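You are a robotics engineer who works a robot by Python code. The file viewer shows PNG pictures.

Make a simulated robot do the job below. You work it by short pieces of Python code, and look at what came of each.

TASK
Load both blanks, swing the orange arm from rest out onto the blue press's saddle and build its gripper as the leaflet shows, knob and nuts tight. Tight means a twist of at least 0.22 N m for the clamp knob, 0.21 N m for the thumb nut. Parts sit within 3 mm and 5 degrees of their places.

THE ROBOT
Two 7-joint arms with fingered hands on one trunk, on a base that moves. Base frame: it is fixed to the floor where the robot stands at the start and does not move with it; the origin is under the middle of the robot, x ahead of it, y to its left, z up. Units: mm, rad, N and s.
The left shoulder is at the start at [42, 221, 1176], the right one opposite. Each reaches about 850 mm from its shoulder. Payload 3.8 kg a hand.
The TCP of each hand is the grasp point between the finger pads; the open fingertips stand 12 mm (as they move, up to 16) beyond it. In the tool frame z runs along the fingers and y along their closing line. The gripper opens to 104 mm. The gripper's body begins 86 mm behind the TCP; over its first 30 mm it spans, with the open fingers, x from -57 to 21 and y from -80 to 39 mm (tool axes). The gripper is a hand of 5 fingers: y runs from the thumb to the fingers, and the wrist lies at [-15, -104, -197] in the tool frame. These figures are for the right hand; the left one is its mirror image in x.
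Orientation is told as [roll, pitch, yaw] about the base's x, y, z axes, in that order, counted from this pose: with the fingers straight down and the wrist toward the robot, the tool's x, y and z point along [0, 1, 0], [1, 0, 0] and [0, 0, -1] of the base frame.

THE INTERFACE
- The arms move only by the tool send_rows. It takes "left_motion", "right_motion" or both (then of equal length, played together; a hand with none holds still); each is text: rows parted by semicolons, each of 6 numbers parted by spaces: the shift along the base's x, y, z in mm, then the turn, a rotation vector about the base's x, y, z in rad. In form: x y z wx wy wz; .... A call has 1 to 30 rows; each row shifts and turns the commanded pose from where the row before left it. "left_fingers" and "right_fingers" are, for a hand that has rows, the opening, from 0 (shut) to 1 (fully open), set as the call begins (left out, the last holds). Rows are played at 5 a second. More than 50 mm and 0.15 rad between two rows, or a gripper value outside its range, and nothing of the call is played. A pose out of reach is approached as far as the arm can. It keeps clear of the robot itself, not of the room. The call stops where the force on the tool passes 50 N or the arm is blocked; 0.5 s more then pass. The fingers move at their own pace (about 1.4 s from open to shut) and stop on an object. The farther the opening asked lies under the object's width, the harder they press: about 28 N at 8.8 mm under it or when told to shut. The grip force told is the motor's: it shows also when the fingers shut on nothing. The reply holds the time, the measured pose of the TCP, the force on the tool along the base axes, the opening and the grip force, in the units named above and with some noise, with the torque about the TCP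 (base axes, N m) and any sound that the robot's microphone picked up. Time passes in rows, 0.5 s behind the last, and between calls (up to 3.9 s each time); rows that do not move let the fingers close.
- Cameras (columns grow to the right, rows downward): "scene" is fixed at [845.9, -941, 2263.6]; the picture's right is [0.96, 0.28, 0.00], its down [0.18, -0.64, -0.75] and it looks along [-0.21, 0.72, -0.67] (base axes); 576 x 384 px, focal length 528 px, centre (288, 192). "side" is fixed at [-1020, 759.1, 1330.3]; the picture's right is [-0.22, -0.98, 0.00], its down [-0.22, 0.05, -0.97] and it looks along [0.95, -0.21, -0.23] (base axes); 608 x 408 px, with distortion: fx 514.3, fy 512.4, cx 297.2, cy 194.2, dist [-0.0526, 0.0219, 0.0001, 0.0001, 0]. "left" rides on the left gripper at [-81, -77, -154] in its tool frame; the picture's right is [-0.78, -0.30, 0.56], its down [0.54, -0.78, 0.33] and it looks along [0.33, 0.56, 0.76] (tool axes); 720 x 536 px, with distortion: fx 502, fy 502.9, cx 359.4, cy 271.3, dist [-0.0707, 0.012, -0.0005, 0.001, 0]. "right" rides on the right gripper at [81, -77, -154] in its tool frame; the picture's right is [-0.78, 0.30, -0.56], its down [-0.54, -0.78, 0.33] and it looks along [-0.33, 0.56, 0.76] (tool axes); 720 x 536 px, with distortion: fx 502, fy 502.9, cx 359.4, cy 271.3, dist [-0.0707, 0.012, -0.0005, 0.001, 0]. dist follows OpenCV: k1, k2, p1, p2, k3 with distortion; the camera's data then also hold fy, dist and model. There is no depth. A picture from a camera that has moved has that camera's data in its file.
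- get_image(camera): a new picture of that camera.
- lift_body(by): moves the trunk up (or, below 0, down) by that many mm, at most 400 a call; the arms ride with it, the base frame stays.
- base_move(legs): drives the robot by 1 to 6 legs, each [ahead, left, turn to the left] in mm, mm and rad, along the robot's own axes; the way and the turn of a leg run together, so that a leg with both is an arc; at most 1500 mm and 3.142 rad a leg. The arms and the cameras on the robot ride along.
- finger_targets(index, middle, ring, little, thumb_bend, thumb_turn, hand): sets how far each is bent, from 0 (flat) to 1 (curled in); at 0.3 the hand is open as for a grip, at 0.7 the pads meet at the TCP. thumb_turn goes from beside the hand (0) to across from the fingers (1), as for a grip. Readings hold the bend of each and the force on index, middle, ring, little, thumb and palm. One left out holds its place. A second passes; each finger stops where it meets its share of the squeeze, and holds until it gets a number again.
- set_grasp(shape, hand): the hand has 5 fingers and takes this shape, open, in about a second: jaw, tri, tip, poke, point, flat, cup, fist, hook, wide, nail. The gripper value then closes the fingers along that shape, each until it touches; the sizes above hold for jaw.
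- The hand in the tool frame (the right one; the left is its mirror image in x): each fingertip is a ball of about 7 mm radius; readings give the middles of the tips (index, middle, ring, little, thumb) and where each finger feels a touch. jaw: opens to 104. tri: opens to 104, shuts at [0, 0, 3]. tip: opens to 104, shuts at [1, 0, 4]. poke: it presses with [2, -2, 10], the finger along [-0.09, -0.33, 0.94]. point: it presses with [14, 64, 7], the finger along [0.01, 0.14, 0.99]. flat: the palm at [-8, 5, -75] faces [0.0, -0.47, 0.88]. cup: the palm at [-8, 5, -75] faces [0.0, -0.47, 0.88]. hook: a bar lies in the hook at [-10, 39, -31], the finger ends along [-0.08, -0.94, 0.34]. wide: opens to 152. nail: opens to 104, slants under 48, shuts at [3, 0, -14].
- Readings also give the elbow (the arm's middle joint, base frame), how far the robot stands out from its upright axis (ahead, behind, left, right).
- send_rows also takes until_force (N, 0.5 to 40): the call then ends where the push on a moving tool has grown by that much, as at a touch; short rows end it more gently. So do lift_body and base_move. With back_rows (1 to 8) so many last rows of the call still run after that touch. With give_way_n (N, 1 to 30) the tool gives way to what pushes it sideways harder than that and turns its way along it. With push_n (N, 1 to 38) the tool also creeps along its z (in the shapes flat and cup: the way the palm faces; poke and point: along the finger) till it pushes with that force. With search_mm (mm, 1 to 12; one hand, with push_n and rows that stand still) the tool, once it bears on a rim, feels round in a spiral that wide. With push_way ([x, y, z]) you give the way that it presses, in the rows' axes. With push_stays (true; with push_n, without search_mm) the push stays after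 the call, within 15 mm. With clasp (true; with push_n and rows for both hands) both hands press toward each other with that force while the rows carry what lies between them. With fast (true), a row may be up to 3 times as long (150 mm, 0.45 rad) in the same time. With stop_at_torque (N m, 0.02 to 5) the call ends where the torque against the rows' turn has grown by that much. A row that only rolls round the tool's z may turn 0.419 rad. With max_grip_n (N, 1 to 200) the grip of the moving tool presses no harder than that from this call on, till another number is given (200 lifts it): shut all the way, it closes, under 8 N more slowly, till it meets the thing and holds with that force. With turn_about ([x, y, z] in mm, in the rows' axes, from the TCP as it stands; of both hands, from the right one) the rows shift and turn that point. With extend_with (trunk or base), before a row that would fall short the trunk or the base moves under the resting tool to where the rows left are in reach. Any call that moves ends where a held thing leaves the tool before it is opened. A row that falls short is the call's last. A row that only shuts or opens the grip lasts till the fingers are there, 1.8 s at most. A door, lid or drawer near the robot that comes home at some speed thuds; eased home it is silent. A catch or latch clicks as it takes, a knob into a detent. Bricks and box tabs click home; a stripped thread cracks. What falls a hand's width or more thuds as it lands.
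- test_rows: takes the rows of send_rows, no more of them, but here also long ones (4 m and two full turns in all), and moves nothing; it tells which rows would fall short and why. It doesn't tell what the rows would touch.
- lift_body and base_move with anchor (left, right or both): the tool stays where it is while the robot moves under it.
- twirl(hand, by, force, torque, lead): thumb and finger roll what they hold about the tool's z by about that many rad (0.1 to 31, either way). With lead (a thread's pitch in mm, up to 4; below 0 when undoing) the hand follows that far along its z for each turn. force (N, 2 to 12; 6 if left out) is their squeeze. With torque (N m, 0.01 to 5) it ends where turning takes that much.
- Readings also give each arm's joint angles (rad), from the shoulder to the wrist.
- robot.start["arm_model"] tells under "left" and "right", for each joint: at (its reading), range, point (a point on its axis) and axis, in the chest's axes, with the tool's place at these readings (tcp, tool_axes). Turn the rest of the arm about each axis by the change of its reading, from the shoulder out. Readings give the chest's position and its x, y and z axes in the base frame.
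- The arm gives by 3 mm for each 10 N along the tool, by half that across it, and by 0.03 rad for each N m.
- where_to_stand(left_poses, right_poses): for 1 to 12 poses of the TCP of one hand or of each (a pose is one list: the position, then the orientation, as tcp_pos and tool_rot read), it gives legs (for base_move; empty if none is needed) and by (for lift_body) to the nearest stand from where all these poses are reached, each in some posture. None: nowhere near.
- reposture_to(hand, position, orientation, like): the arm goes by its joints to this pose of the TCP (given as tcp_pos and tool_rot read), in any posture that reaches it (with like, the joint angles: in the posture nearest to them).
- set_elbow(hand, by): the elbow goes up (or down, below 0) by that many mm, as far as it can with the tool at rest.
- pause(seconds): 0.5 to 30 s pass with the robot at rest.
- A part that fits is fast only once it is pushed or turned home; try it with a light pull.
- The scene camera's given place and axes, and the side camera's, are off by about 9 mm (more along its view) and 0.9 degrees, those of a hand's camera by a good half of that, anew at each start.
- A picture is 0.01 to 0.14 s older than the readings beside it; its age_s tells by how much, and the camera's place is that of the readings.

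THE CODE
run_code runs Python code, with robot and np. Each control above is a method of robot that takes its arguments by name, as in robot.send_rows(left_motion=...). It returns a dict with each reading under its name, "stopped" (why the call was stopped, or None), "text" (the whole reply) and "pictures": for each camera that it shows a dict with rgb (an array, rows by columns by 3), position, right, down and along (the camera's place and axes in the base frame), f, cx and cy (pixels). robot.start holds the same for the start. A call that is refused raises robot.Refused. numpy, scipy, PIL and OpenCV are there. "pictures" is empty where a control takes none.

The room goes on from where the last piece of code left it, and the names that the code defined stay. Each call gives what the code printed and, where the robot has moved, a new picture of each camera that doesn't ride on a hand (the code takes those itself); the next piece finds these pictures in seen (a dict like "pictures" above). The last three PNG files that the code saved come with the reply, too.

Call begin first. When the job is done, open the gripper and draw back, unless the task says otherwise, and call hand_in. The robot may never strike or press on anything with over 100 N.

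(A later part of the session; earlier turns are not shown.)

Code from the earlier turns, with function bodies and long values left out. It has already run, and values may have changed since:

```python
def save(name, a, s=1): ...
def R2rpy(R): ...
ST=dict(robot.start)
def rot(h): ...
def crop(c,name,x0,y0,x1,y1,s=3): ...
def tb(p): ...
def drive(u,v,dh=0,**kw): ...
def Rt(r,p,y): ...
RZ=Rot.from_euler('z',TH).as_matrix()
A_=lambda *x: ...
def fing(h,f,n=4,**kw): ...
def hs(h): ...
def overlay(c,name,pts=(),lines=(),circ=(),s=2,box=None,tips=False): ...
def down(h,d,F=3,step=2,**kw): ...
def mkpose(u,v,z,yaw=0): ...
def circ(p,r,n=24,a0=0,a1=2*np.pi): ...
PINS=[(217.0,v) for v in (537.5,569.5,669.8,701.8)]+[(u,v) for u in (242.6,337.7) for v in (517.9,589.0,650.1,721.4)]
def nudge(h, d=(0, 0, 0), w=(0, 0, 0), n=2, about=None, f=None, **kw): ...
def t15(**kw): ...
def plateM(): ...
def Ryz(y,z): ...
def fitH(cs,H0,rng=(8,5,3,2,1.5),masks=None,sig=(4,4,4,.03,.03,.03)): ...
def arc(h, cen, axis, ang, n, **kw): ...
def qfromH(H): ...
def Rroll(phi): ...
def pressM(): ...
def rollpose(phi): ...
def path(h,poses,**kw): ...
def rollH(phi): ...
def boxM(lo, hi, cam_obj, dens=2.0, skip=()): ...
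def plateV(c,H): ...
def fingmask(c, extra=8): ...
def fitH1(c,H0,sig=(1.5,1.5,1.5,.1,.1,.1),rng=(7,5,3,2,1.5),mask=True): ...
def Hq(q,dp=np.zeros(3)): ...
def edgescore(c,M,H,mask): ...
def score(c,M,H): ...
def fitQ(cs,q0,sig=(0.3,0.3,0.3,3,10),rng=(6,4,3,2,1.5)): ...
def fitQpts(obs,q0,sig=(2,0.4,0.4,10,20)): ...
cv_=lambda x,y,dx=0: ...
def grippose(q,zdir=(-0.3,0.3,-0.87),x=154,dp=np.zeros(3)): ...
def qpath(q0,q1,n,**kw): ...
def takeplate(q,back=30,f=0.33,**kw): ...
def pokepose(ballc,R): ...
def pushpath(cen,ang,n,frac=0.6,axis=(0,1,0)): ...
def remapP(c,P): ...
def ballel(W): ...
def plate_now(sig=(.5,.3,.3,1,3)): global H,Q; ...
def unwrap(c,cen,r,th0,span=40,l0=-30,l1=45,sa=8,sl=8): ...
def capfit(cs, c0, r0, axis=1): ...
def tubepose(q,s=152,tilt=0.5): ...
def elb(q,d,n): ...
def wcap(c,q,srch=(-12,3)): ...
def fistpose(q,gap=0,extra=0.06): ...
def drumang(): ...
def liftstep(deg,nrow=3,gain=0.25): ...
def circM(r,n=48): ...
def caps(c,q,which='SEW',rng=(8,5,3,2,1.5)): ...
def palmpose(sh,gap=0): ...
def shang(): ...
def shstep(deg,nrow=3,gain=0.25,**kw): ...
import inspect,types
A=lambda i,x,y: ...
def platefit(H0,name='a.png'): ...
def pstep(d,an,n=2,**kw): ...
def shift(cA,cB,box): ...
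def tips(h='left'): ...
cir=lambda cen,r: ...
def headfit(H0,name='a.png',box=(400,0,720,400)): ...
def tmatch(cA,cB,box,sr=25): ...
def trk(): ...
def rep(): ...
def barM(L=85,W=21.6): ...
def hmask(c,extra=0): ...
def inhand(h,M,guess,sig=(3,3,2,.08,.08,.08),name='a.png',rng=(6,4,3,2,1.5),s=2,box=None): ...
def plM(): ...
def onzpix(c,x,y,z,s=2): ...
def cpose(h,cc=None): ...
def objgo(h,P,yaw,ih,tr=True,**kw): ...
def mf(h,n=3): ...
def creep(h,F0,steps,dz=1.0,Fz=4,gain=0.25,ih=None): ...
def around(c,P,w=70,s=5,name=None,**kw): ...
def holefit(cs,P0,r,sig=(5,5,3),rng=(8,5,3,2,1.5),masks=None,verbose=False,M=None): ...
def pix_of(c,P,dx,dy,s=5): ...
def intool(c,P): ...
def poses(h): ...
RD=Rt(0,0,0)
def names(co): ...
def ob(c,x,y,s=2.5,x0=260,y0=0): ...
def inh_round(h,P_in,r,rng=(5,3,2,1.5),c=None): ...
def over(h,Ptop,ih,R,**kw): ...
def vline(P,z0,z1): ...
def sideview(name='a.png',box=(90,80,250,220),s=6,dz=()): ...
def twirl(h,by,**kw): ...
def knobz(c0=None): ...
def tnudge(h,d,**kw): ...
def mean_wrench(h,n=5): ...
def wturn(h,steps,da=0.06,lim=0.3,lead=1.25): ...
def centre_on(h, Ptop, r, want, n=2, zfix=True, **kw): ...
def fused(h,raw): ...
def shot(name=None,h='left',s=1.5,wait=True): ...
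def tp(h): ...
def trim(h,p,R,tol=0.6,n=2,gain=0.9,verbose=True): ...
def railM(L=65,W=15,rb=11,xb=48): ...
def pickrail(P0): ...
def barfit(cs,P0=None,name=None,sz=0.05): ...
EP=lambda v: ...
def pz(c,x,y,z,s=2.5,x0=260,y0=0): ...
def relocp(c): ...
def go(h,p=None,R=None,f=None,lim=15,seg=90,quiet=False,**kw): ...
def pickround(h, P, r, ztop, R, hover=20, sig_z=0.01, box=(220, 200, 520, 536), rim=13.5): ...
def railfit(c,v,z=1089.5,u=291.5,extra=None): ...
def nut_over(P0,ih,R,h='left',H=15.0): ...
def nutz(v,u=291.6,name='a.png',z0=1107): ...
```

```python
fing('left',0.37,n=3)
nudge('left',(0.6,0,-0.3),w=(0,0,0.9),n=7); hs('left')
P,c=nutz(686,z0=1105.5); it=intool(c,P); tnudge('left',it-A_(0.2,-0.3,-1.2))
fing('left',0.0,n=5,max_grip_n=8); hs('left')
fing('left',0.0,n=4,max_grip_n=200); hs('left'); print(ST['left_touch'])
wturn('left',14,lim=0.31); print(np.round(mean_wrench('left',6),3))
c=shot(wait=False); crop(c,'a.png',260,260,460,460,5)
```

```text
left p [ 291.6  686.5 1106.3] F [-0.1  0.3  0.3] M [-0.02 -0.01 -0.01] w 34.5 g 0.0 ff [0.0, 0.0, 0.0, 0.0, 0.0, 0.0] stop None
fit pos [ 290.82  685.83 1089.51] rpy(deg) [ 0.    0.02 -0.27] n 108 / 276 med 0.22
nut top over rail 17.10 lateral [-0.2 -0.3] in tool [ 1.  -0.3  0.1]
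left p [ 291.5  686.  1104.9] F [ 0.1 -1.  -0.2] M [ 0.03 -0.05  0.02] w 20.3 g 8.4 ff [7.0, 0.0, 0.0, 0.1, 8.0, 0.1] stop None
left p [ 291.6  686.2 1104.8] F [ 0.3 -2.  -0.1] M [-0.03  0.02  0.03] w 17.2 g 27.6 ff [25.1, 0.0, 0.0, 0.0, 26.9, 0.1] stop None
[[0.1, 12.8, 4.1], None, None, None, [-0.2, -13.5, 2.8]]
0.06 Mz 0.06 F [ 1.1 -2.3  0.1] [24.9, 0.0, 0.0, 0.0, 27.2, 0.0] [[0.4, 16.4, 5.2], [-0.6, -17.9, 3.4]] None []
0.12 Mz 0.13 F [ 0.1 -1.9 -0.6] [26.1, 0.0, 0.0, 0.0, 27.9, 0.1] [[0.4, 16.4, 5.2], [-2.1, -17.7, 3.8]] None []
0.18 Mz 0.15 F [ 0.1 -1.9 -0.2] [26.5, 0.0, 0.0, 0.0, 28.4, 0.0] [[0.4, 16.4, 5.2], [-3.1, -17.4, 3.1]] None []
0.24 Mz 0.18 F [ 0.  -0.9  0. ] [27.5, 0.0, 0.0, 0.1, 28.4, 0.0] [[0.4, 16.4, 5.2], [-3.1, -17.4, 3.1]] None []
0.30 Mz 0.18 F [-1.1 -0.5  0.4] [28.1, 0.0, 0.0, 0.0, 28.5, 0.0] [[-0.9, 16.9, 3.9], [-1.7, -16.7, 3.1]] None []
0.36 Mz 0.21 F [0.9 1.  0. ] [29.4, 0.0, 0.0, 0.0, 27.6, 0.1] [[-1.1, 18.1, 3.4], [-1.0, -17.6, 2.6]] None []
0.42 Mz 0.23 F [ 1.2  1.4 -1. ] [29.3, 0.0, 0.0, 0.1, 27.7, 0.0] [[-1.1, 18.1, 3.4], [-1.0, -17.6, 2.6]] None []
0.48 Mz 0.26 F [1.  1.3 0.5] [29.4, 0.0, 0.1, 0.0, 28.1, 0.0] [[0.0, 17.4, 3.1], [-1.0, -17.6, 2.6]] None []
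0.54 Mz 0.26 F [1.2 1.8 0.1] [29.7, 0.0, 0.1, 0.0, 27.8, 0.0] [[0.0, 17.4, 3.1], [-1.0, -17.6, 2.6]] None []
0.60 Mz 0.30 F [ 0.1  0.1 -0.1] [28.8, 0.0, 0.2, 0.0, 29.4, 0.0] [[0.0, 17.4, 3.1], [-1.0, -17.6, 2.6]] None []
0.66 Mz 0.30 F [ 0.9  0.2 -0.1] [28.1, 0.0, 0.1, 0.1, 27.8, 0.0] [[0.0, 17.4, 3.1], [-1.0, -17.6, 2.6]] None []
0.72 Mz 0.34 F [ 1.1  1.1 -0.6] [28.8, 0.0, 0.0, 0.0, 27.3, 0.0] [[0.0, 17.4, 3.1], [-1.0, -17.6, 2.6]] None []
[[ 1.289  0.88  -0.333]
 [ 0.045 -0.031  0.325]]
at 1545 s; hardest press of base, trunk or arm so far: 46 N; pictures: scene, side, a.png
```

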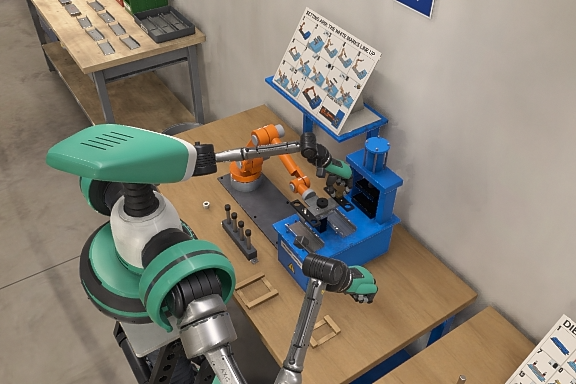

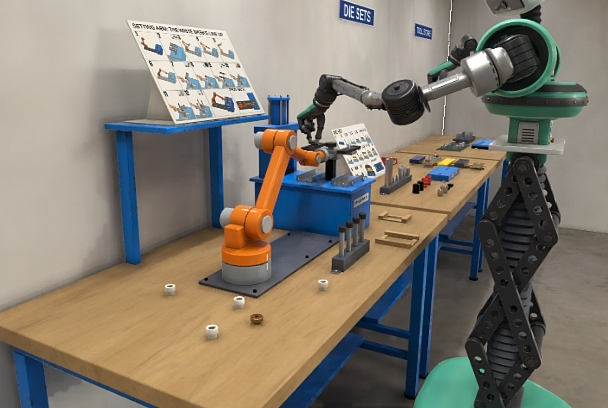

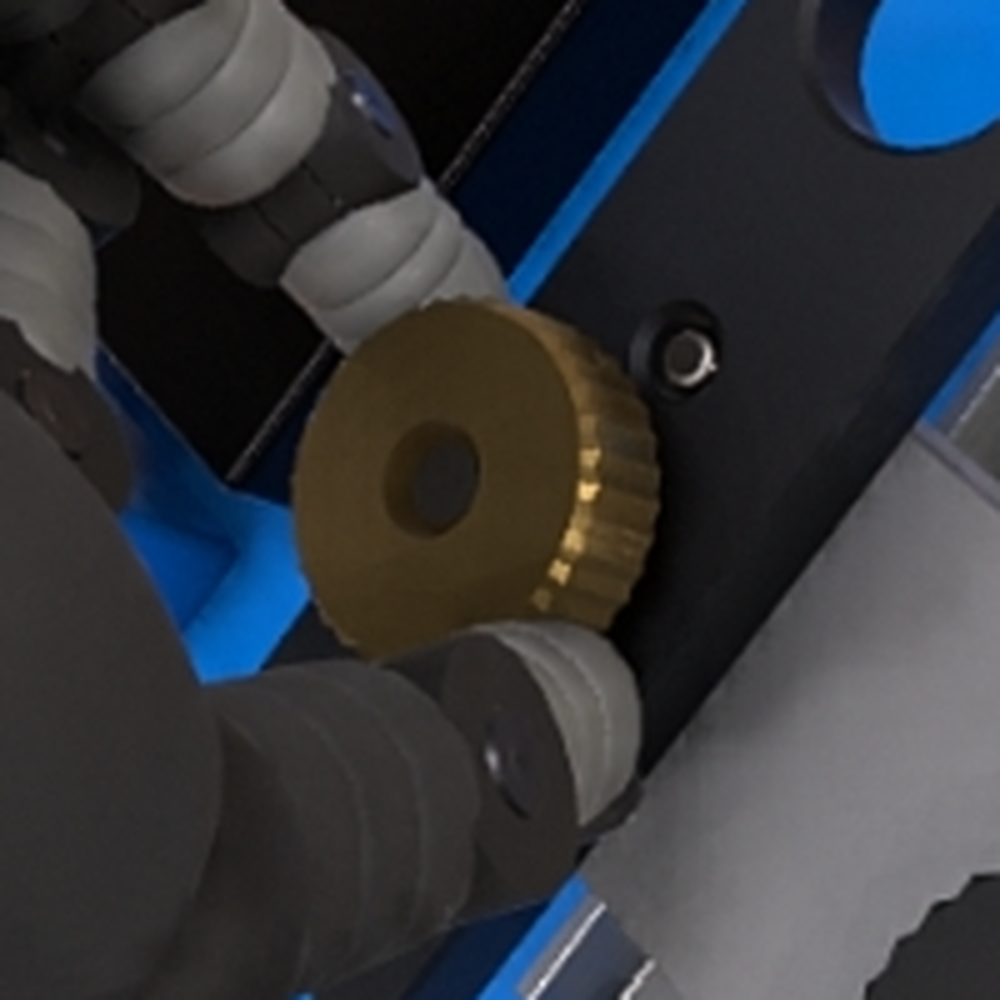

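```python
nudge('left',w=(0,0,0.12),n=1); fing('left',0.4,n=4); hs('left'); nudge('left',(0,0,60),n=5)
go('left',(200,560,1200),RD,quiet=True); go('left',(130,470,1230),RD)
drive(370,10); drive(-200,10)
N2=A_(-412,464.3,816)
go('left',(-430,440,1000),RD,quiet=True)
go('left',(-435,435,865),Rt(0,-0.2,0.15),quiet=True); n1=shot()
go('left',(-425,460,870),Rt(0,0,-0.7),quiet=True); n2=shot()
go('left',(-412,464,860),RD); n3=shot()
N2=holefit([n1,n2,n3],N2,4.3,rng=(8,5,3,2,1.5),verbose=True)
save('a.png',np.hstack([around(c,N2,55,5.5,circ=[(N2,13.5),(N2,4.3)]) for c in (n1,n2,n3)]))
```

```text
left p [ 290.2  684.7 1105.2] F [0.4 0.  0.7] M [ 0.02 -0.01  0.03] w 40.3 g 0.1 ff [0.1, 0.0, 0.0, 0.0, 0.0, 0.0] stop None
left at [ 132.8  469.7 1228.1] err 3.4 0.002 clear (258, 'wrist-orange2') elb [-112.  163. 1307.] q [0.812, 1.182, -0.579, 2.267, 1.025, -1.527, 0.852]
drive (array([375.667,   7.302]), np.float64(0.0006613311487756457)) None
drive (array([-197.873,    7.497]), np.float64(0.006661331148775651)) None
left at [-413.8  462.2  859.1] err 2.7 0.005 clear (157, 'cam-orange0') elb [-624.  133. 1198.] q [0.532, 0.857, -1.197, 1.641, 0.241, -0.801, 1.155]
fit pos [-413.79  463.75  813.98] rpy(deg) [ 0.  0. -0.] n 91 / 96 med 0.25
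at 1571 s; hardest press of base, trunk or arm so far: 46 N; pictures: scene, side, a.png
```

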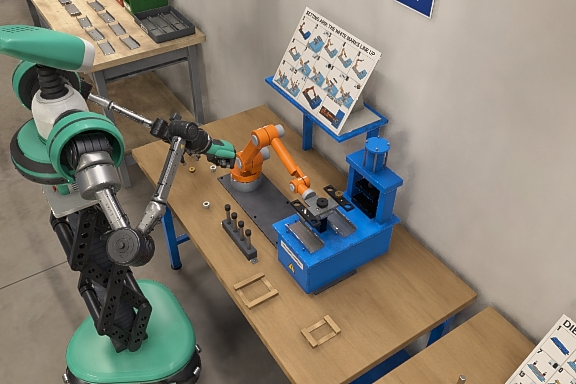

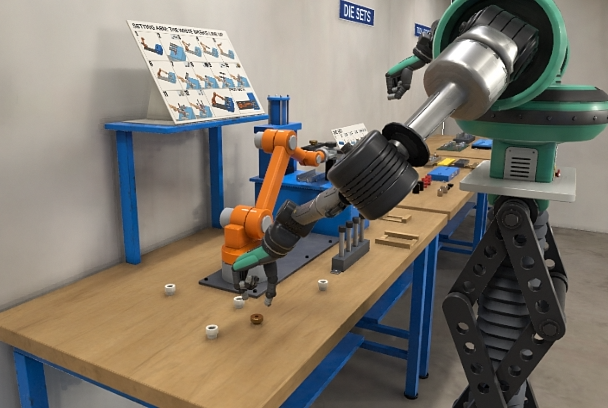

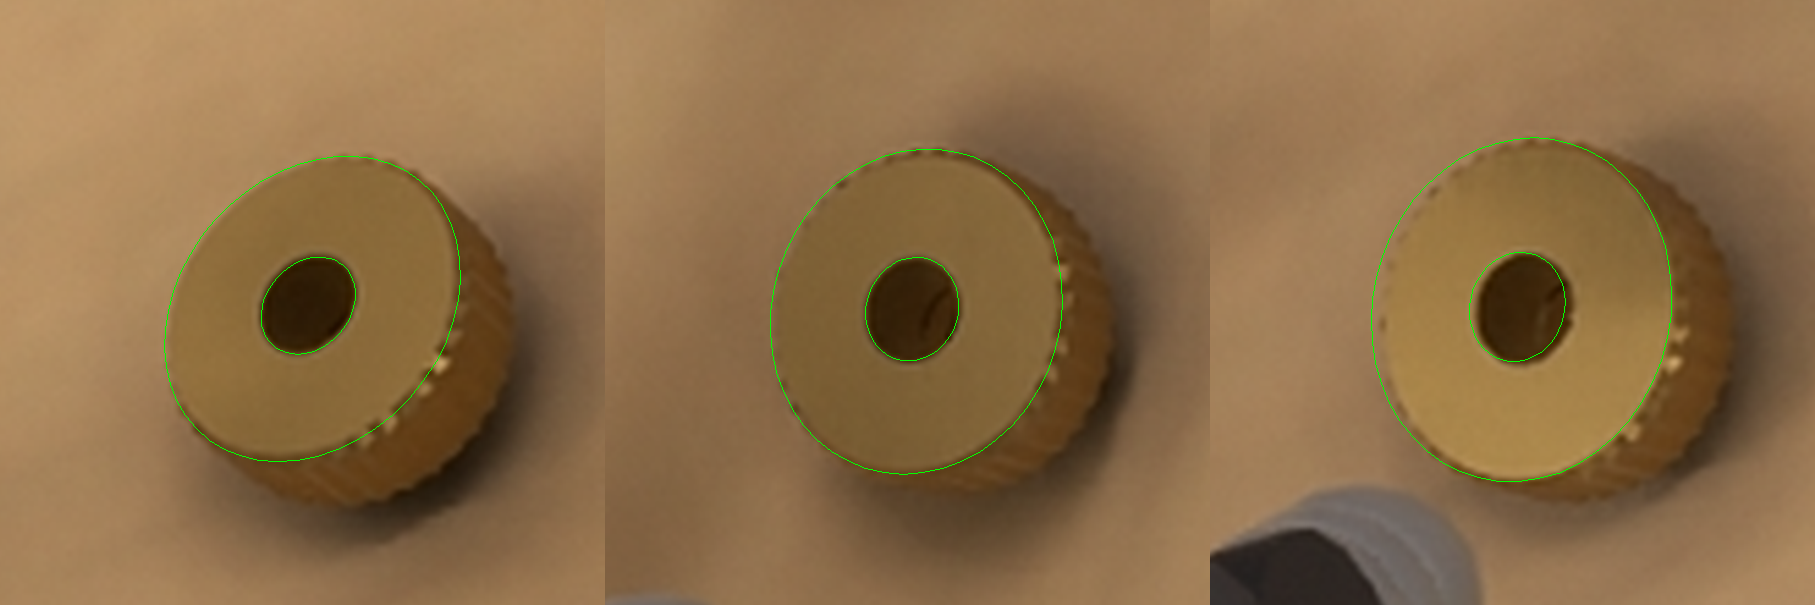

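```python
N2[2]=814.6
P,it=pickround('left',N2,4.3,0.0,RD); hs('left')
```

```text
[-413.4  462.7  814.6] [ -0.7  -0.3 -19.8]
left p [-412.9  461.9  815.6] F [ 0.8 -0.2  0.2] M [-0.02 -0.01  0.  ] w 40.3 g 0.1 ff [0.0, 0.1, 0.1, 0.1, 0.0, 0.0] stop None
[-413.9  462.8  814.6] in tool [ 1.   1.1 -0.2]
left p [-413.1  461.6  815.5] F [-0.3  0.3  0.3] M [ 0.04  0.01 -0.02] w 40.3 g 0.1 ff [0.1, 0.0, 0.0, 0.0, 0.0, 0.0] stop None
at 1576 s; hardest press of base, trunk or arm so far: 46 N; pictures: scene, side, a.png
```

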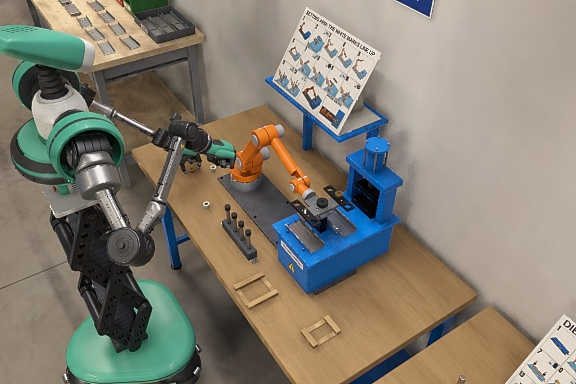

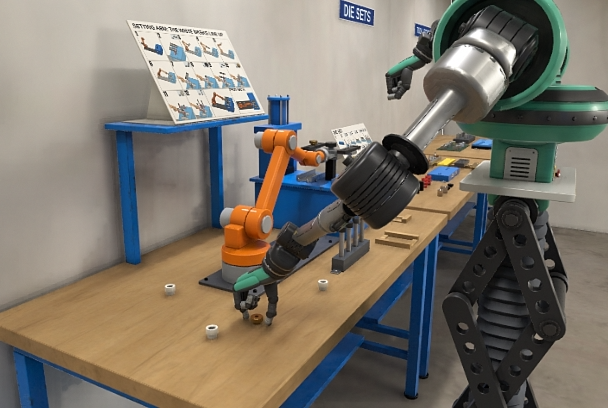

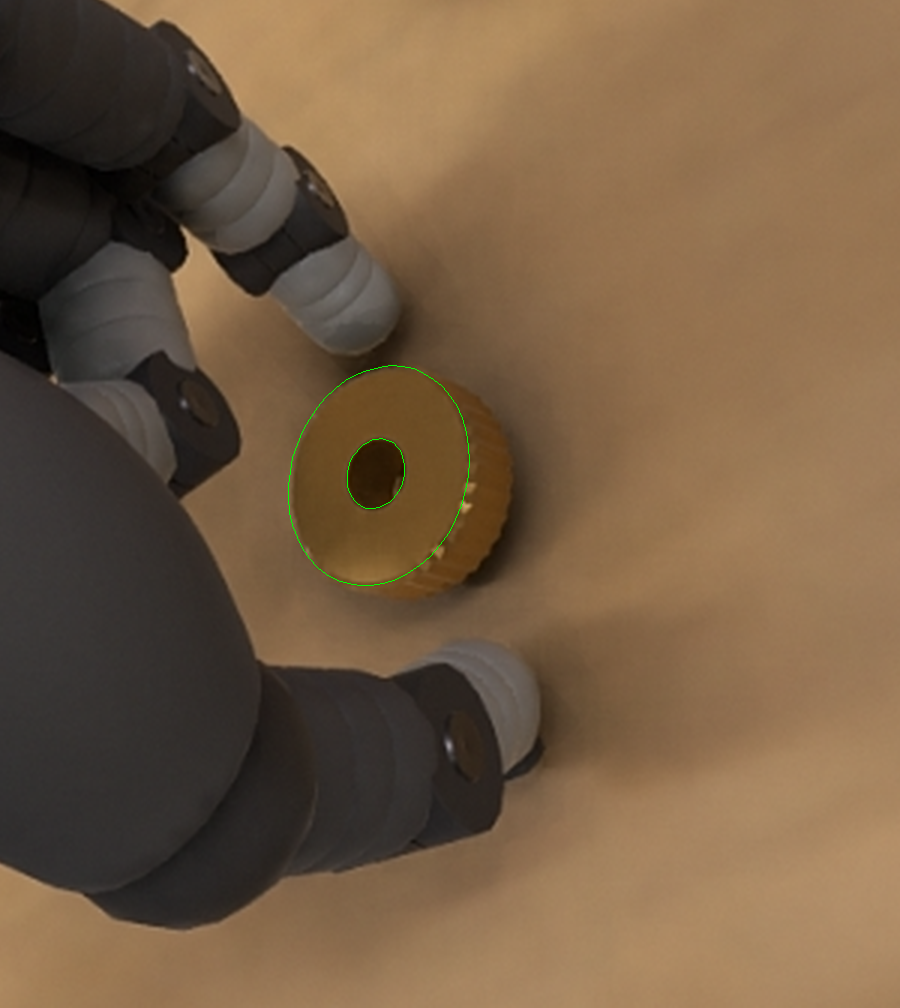

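```python
tnudge('left',(0.6,0.6,0.5))
fing('left',0.0,n=6,max_grip_n=4); fing('left',0.0,n=3,max_grip_n=10); hs('left'); print(ST['left_touch'])
nudge('left',(0,0,25),n=4); NIH,P,c=inh_round('left',A_(0,0,-0.7),4.3); print(NIH)
go('left',(-430,440,1000),RD,step=30,quiet=True); go('left',(-440,430,1240),RD,step=30)
drive(372,10); drive(372,35)
go('left',(220,510,1170),RD,step=25,quiet=True); go('left',(258,520,1135),RD,step=25); s1=shot(); NIH,P,c=inh_round('left',NIH,4.3,c=s1); print(NIH)
po=railfit(s1,553.4,extra=(P,45))
overlay(s1,'a.png',pts=[(*p,984.7) for p in PINS]+[po[1]+A_(0,0,13)],s=2.5,box=(260,0,720,536),circ=[(P,13.5),(P,4.3),(P-A_(0,0,10),13.5)])
```

```text
left p [-414.   464.7  815.3] F [ 0.6 -0.5  0.1] M [ 0.04 -0.02 -0.05] w 22.9 g 10.1 ff [9.6, 0.0, 0.1, 0.0, 9.4, 0.0] stop None
[[-1.1, 12.3, 4.4], None, None, None, [1.6, -15.4, 3.1]]
[ 0.378 -1.195 -0.7  ]
left at [-440.8  431.1 1241.1] err 1.8 0.009 clear (393, 'cam-orange2') elb [-694.  119. 1341.] q [1.037, 1.272, -0.794, 2.281, 1.105, -1.463, 0.902]
drive (array([375.327,  10.586]), np.float64(-0.0003386688512243552)) None
drive (array([367.676,  33.229]), np.float64(-0.0003386688512243552)) None
left at [ 258.   519.3 1133.8] err 1.4 0.004 clear (200, 'wrist-orange4') elb [ -30.  247. 1261.] q [0.993, 0.752, -1.065, 2.007, 0.658, -1.499, 1.058]
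[ 0.46  -1.002 -0.7  ]
fit pos [ 290.9   553.6  1089.51] rpy(deg) [-0.05 -0.    0.28] n 204 / 276 med 0.26
at 1595 s; hardest press of base, trunk or arm so far: 46 N; pictures: scene, side, a.png
```

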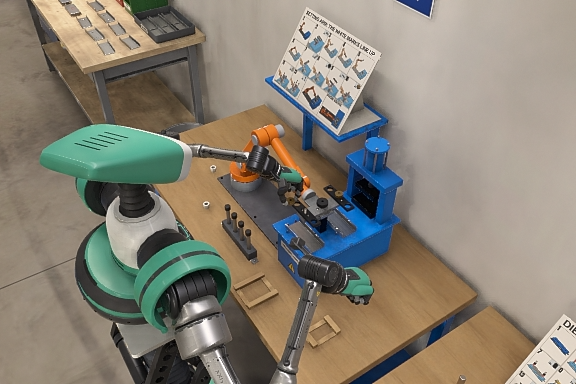

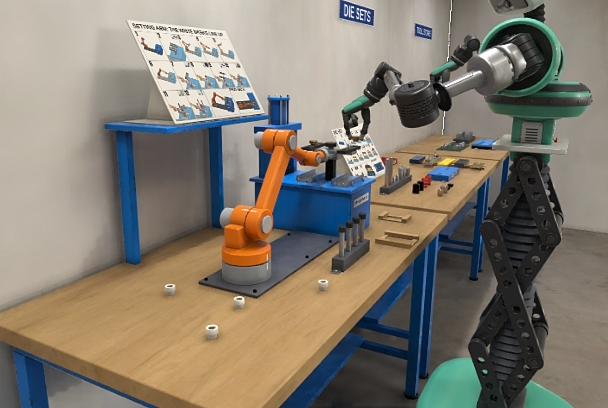

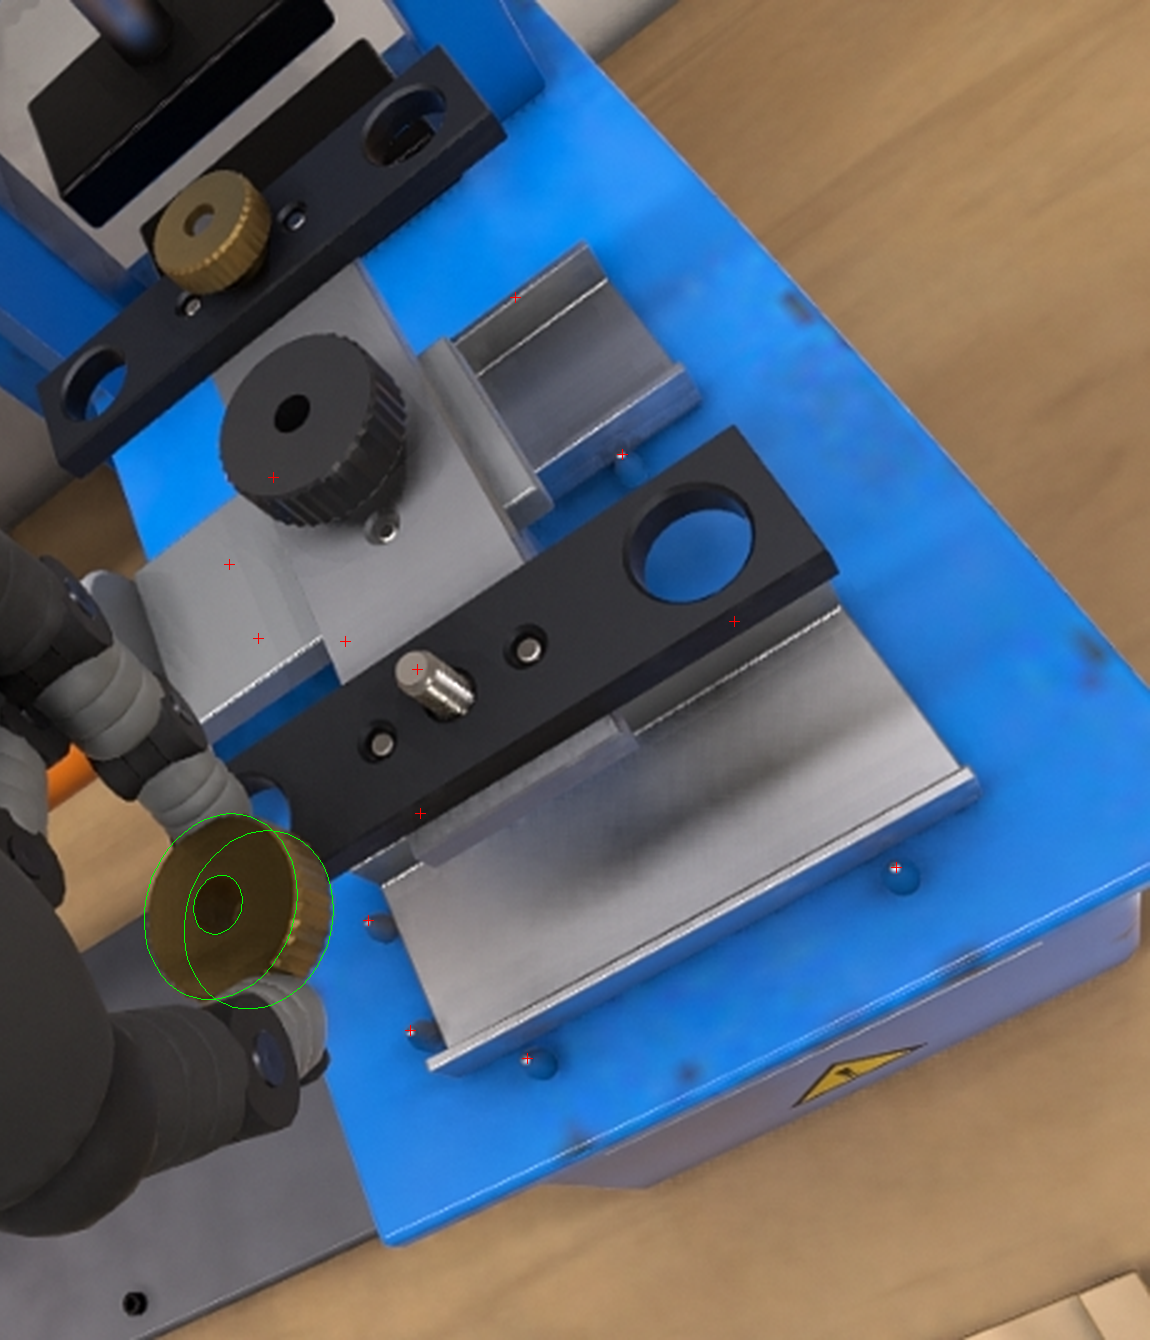

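```python
NIH=nut_over(A_(291.2,553.5,1102.5),NIH,RD,H=16)
F0=mf('left',4); print(F0)
r=down('left',3.5,F=1.8,step=1)
F_=creep('left',F0,14,dz=1.1,Fz=2.0,ih=(np.eye(3),NIH))
P,c=nutz(553.5,z0=1111)
```

```text
fit pos [ 291.34  553.24 1089.5 ] rpy(deg) [-0.04  0.01 -0.03] n 124 / 276 med 0.30
nut [ 292.5  554.8 1124. ] off [ -1.1  -1.6 -34.5]
fit pos [ 290.65  553.58 1089.5 ] rpy(deg) [-0.03  0.   -0.06] n 123 / 276 med 0.26
nut [ 289.9  552.4 1124.4] off [  0.7   1.1 -34.9]
fit pos [ 291.38  553.24 1089.5 ] rpy(deg) [-0.02  0.01  0.11] n 122 / 276 med 0.27
nut [ 291.4  553.2 1125. ] off [  0.    0.1 -35.5]
[-0.122 -0.225 -0.62 ]
left p [ 290.7  555.3 1120.5] F [-0.   0.4 -0.8] M [0.02 0.01 0.  ] w 22.8 g 9.5 ff [9.2, 0.1, 0.0, 0.0, 9.1, 0.1] stop None
[ 291.7  553.8 1119.8] F [ 0.   0.1 -0.1] M [-0.01 -0.01  0.01] [8.4, 0.0, 0.0, 0.1, 8.4, 0.1] None
[ 290.9  553.7 1119.2] F [-0.1  0.   0.2] M [ 0.01 -0.   -0.01] [7.6, 0.0, 0.0, 0.1, 7.6, 0.1] None
[ 290.7  553.6 1119.1] F [0.1 0.  0. ] M [0.03 0.01 0.01] [7.5, 0.1, 0.1, 0.0, 7.6, 0.0] None
[ 291.3  554.6 1116.2] F [-0.2 -1.3  0.9] M [ 0.    0.01 -0.01] [7.1, 0.0, 0.0, 0.0, 8.9, 0.0] None
[ 291.6  555.1 1116.2] F [-0.4 -2.1  1.3] M [-0.   -0.01  0.02] [7.1, 0.1, 0.0, 0.0, 9.2, 0.0] None
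[ 291.8  553.9 1113.6] F [-0.3 -0.8  0.6] M [-0.   -0.01  0.01] [7.3, 0.0, 0.0, 0.0, 8.7, 0.0] None
[ 290.8  554.4 1112.9] F [-2.1 -2.2  0.5] M [ 0.03 -0.02  0.04] [7.2, 0.0, 0.1, 0.0, 9.6, 0.1] None
[ 291.1  554.  1112.7] F [-2.2 -0.3  1. ] M [ 0.03 -0.04  0.02] [8.1, 0.1, 0.1, 0.0, 8.4, 0.0] None
[ 291.3  553.9 1111.7] F [-1.6  0.2  2.4] M [0.06 0.01 0.02] [8.5, 0.0, 0.0, 0.1, 8.4, 0.0] None
fit pos [ 291.51  553.91 1089.49] rpy(deg) [-0.04  0.01  0.27] n 104 / 276 med 0.25
nut top over rail 21.81 lateral [-0.2 -0.2] in tool [ 0.4 -1.2 -0.3]
at 1612 s; hardest press of base, trunk or arm so far: 46 N; pictures: scene, side, a.png
```

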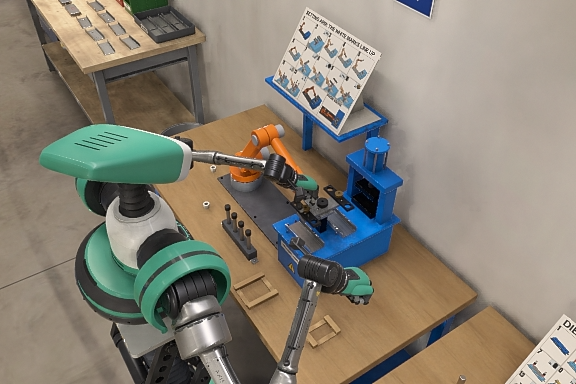

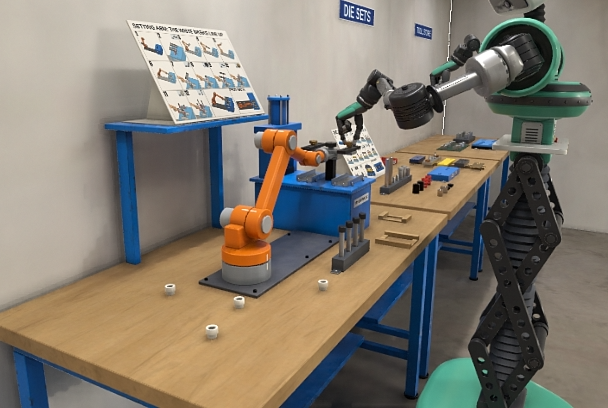

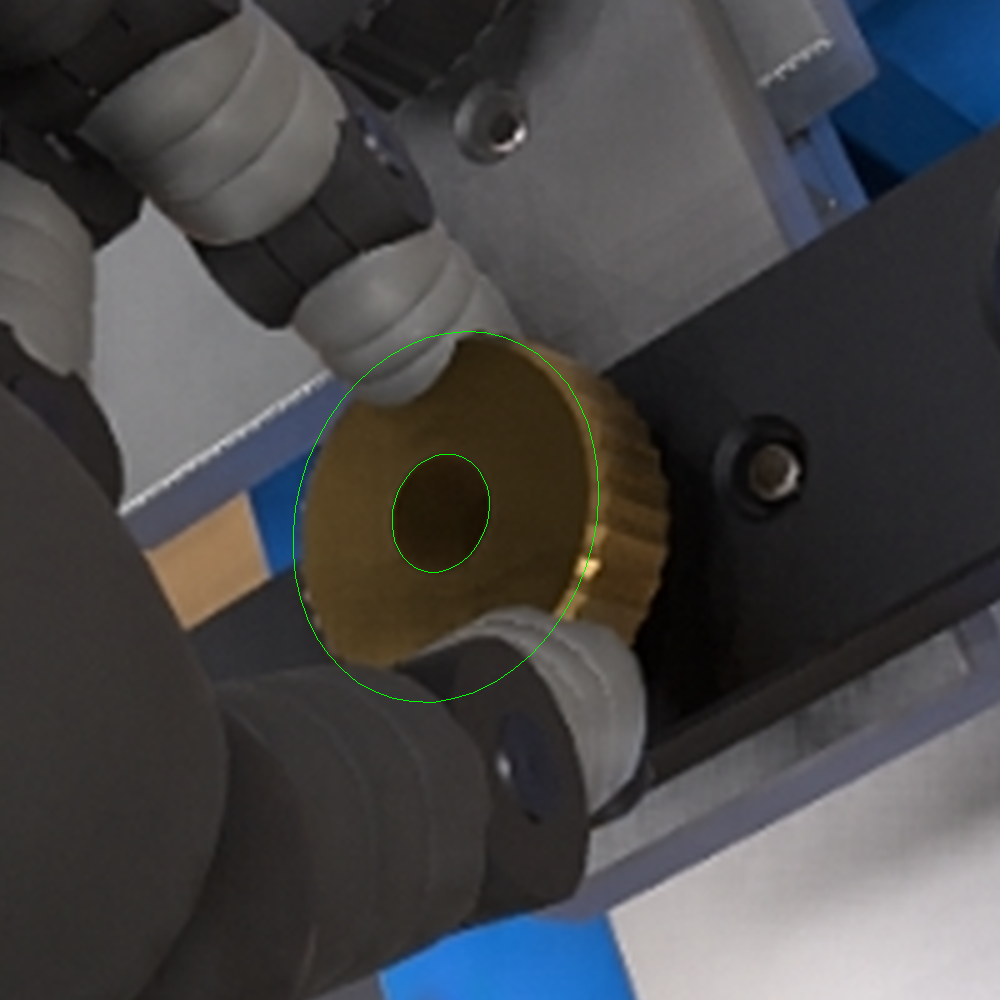

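```python
hs('left'); print(ST['left_touch'],np.array(ST['left_fingertips'])[[0,4]])
nudge('left',(-0.5,0,0.8),n=1)
fing('left',0.34,n=4); hs('left')
P,c=nutz(553.5,z0=1111)
```

```text
left p [ 291.1  554.7 1111.1] F [-1.7 -0.2  2.6] M [ 0.03  0.05 -0.04] w 16.7 g 10.8 ff [8.5, 0.1, 0.0, 0.0, 8.6, 0.1] stop None
[[-0.8, 11.1, 4.0], None, None, None, [0.0, -14.3, 1.6]] [[ -1.6  12.7   4.4]
 [ -0.1 -16.9   3. ]]
left p [ 291.2  554.9 1110.8] F [-0.6 -0.4 -0.8] M [-0.02 -0.01 -0.04] w 36.1 g 0.1 ff [0.0, 0.1, 0.1, 0.1, 0.1, 0.0] stop None
fit pos [ 291.41  553.57 1089.49] rpy(deg) [-0.03  0.    0.31] n 110 / 276 med 0.30
nut top over rail 21.80 lateral [-0.2 -0.2] in tool [ 0.5 -1.4 -0.7]
at 1615 s; hardest press of base, trunk or arm so far: 46 N; pictures: scene, side, a.png
```

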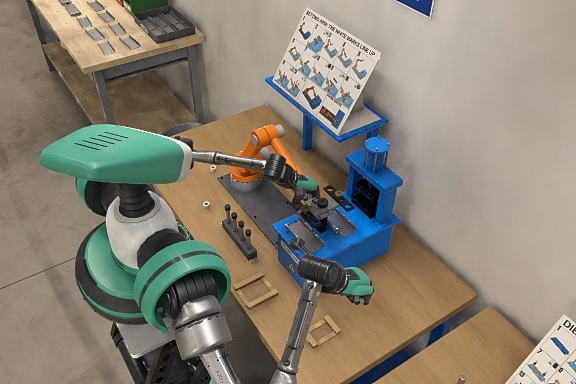

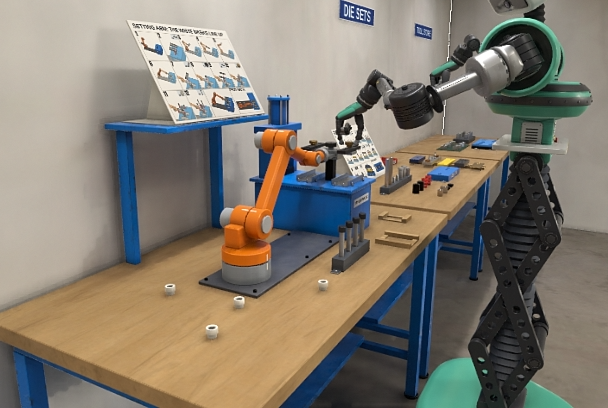

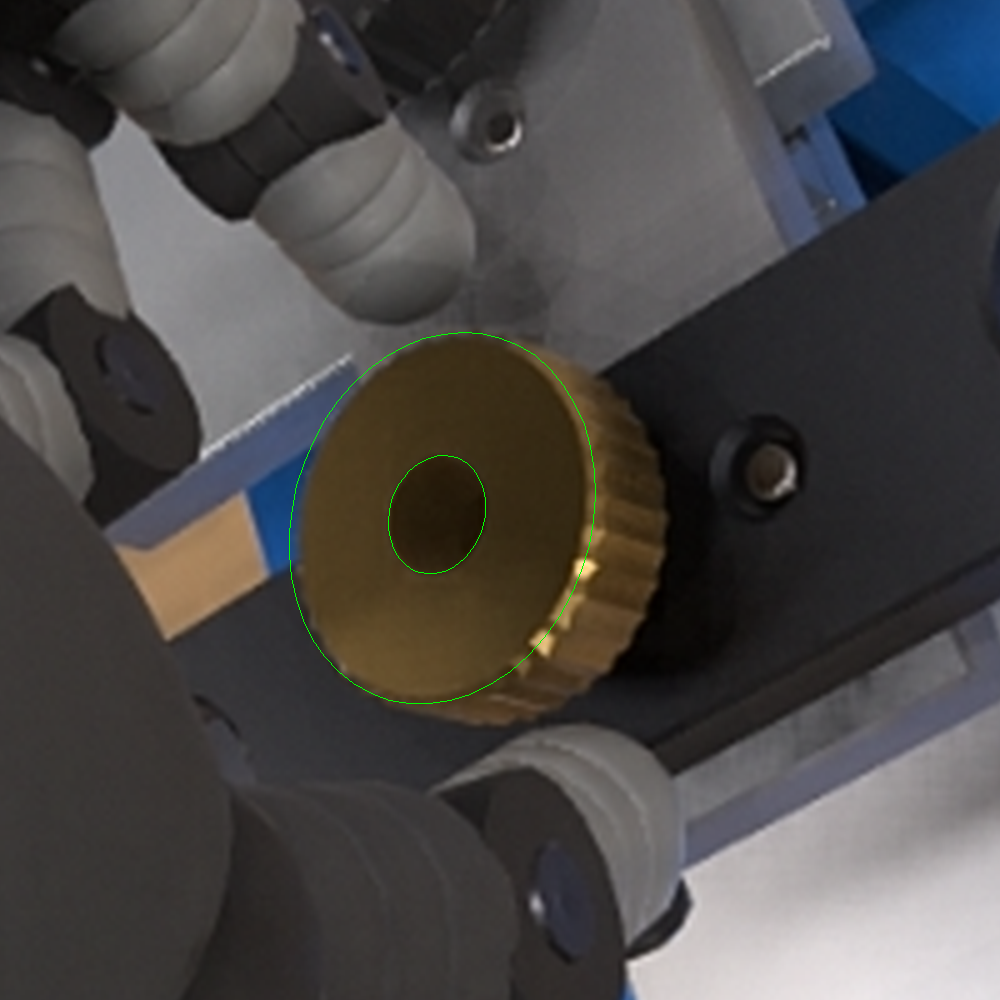

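```python
tnudge('left',(0.3,-0.8,0))
fing('left',0.0,n=5,max_grip_n=6); nudge('left',(0,0,-1.0),n=1); print(mf('left')-F0); hs('left')
r=twirl('left',12.5,force=6,torque=0.12,lead=1.25); P,c=nutz(553.5,z0=1108.5)
```

```text
[0.056 1.534 1.91 ]
left p [ 290.7  553.9 1110.2] F [1.3 0.6 2.1] M [0.02 0.01 0.01] w 21.0 g 6.3 ff [6.8, 0.0, 0.0, 0.0, 5.5, 0.1] stop None
['time: 1658.7', 'hardest press of base, trunk or arm so far: 46 N', 'stops so far: 1', 'fingers rolled: 12.462', 'strokes: 20']
left p [ 290.6  553.7 1106.7] F [-0.4 -1.3  1. ] M [-0.01  0.01  0.04] w 31.2 g 0.1 ff [0.0, 0.0, 0.0, 0.1, 0.0, 0.0] stop None
fit pos [ 290.83  553.14 1089.5 ] rpy(deg) [-0.03  0.01  0.29] n 103 / 276 med 0.32
nut top over rail 18.45 lateral [-0.1 -0.1] in tool [ 0.1 -0.6 -1.1]
at 1659 s; hardest press of base, trunk or arm so far: 46 N; pictures: scene, side, a.png
```

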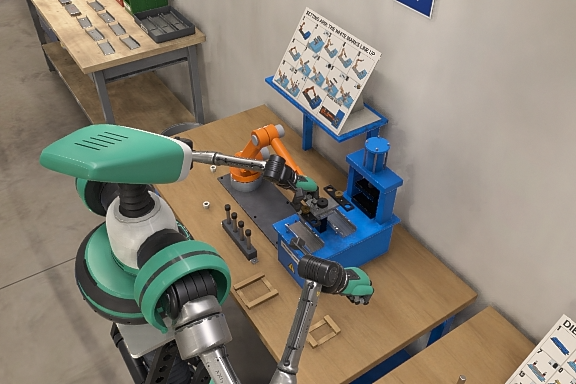

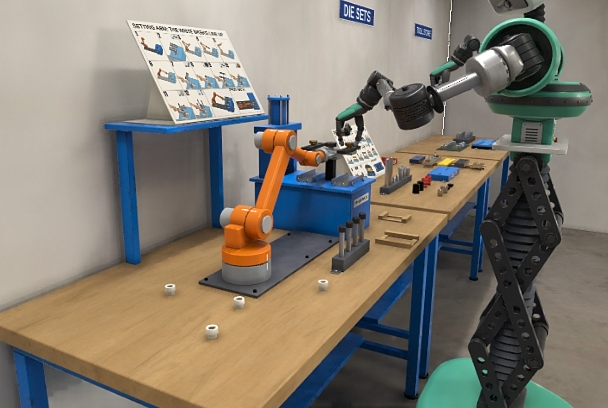

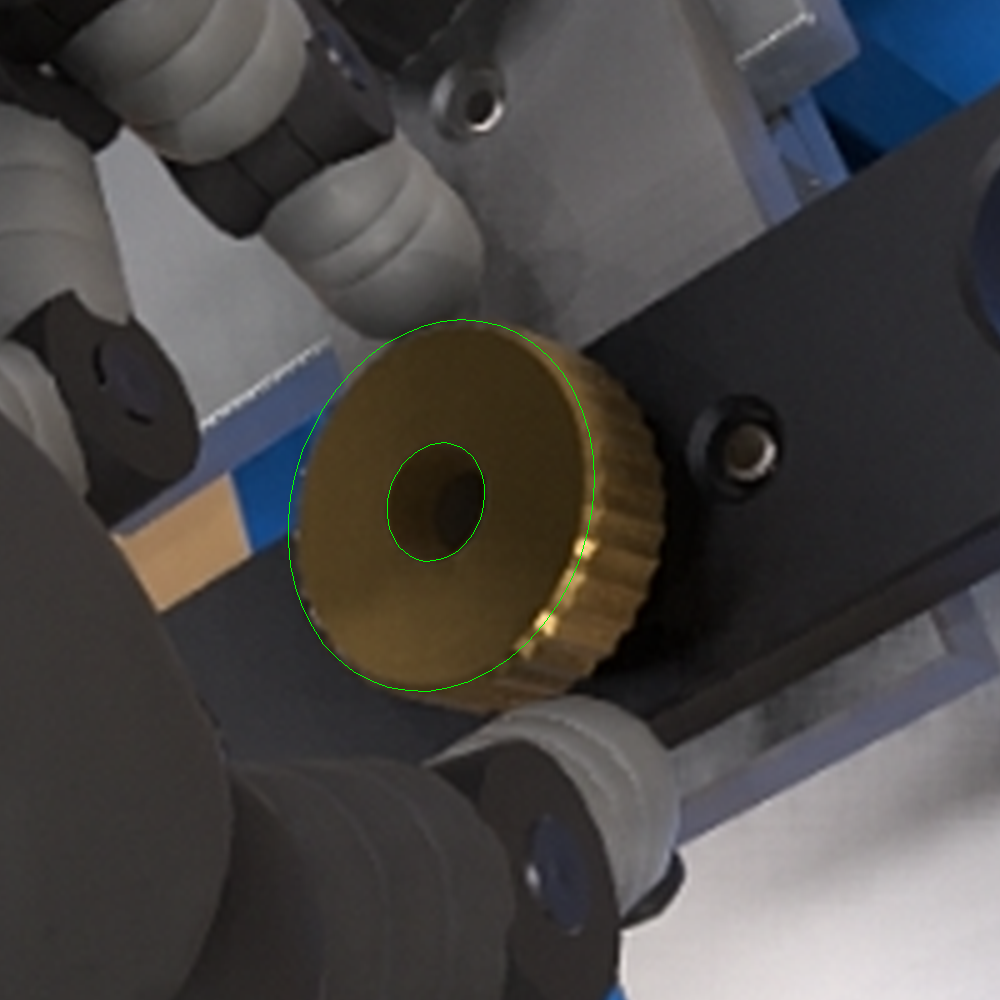

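```python
import inspect
r=twirl('left',18,force=6,torque=0.12,lead=1.25); P,c=nutz(553.5,z0=1105.5)
```

```text
['time: 1711.3', 'hardest press of base, trunk or arm so far: 46 N', 'stops so far: 1', 'fingers rolled: 10.647', 'strokes: 18', 'stopped: the twist at the wrist rose to the torque asked for']
left p [ 291.7  554.9 1106.7] F [-0.3 -0.4 -0.1] M [ 0.03 -0.03 -0.02] w 27.3 g 0.0 ff [0.0, 0.0, 0.0, 0.1, 0.1, 0.0] stop the twist at the wrist rose to the torque asked for
fit pos [ 291.49  553.56 1089.49] rpy(deg) [-0.02 -0.   -0.29] n 113 / 276 med 0.29
nut top over rail 15.66 lateral [-0.8  0.2] in tool [-0.1 -1.   2. ]
at 1712 s; hardest press of base, trunk or arm so far: 46 N; pictures: scene, side, a.png
```

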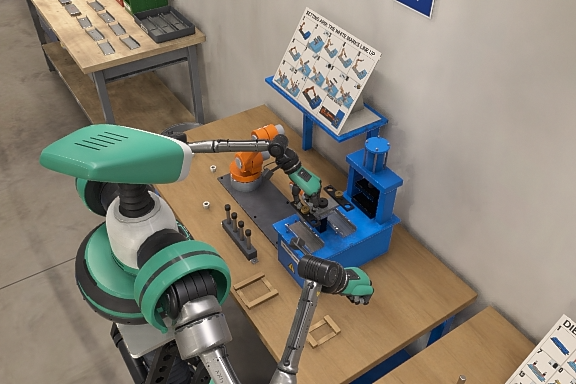

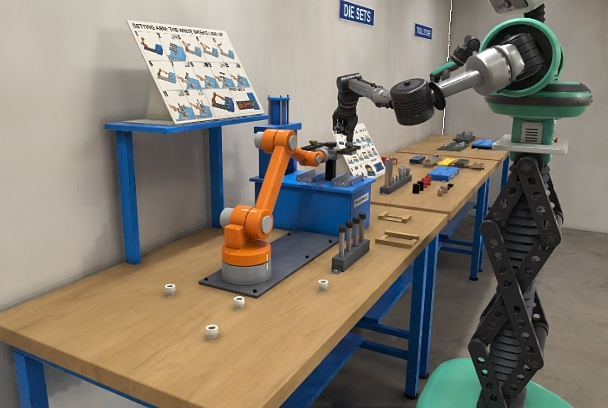

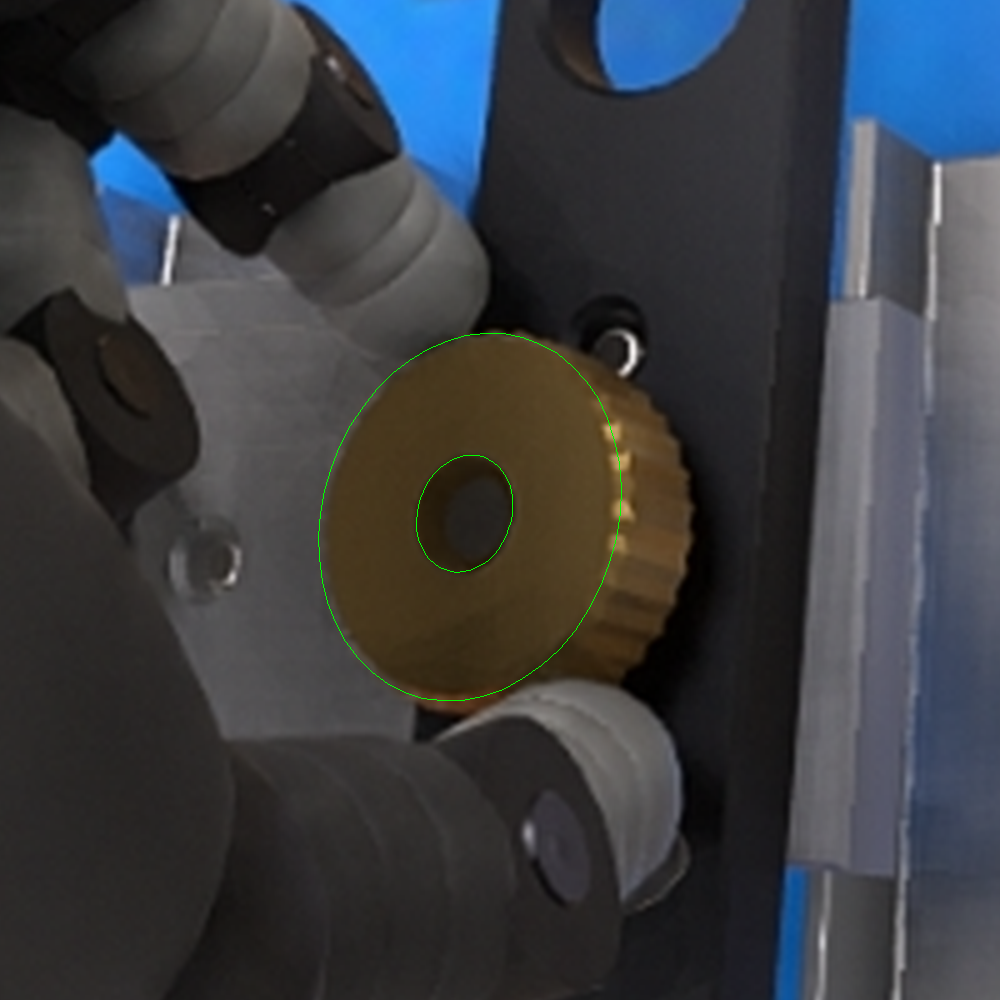

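```python
print(R2rpy(RZ.T@rot('left')))
r=fing('left',0.37,n=3); hs('left')
yaw=R2rpy(RZ.T@rot('left'))[2]
r=nudge('left',(0,0,0),w=(0,0,0.3-yaw),n=7); hs('left'); print(R2rpy(RZ.T@rot('left')))
P,c=nutz(553.5,z0=1105.5)
```

```text
[ 0.009 -0.001 -1.074]
left p [ 291.8  555.  1106.7] F [-0.7 -0.7 -0.4] M [-0.03  0.03 -0.02] w 37.0 g 0.0 ff [0.0, 0.0, 0.0, 0.0, 0.0, 0.1] stop None
left p [ 292.   555.4 1108.8] F [-0.1  0.4  0.2] M [0.01 0.02 0.  ] w 37.0 g 0.0 ff [0.1, 0.0, 0.1, 0.0, 0.0, 0.1] stop None
[ 0.007 -0.008  0.298]
fit pos [ 291.96  553.8  1089.5 ] rpy(deg) [-0.    0.01 -0.37] n 80 / 276 med 0.22
nut top over rail 18.96 lateral [-0.4 -0.8] in tool [ 0.2 -1.6  0.4]
at 1715 s; hardest press of base, trunk or arm so far: 46 N; pictures: scene, side, a.png
```

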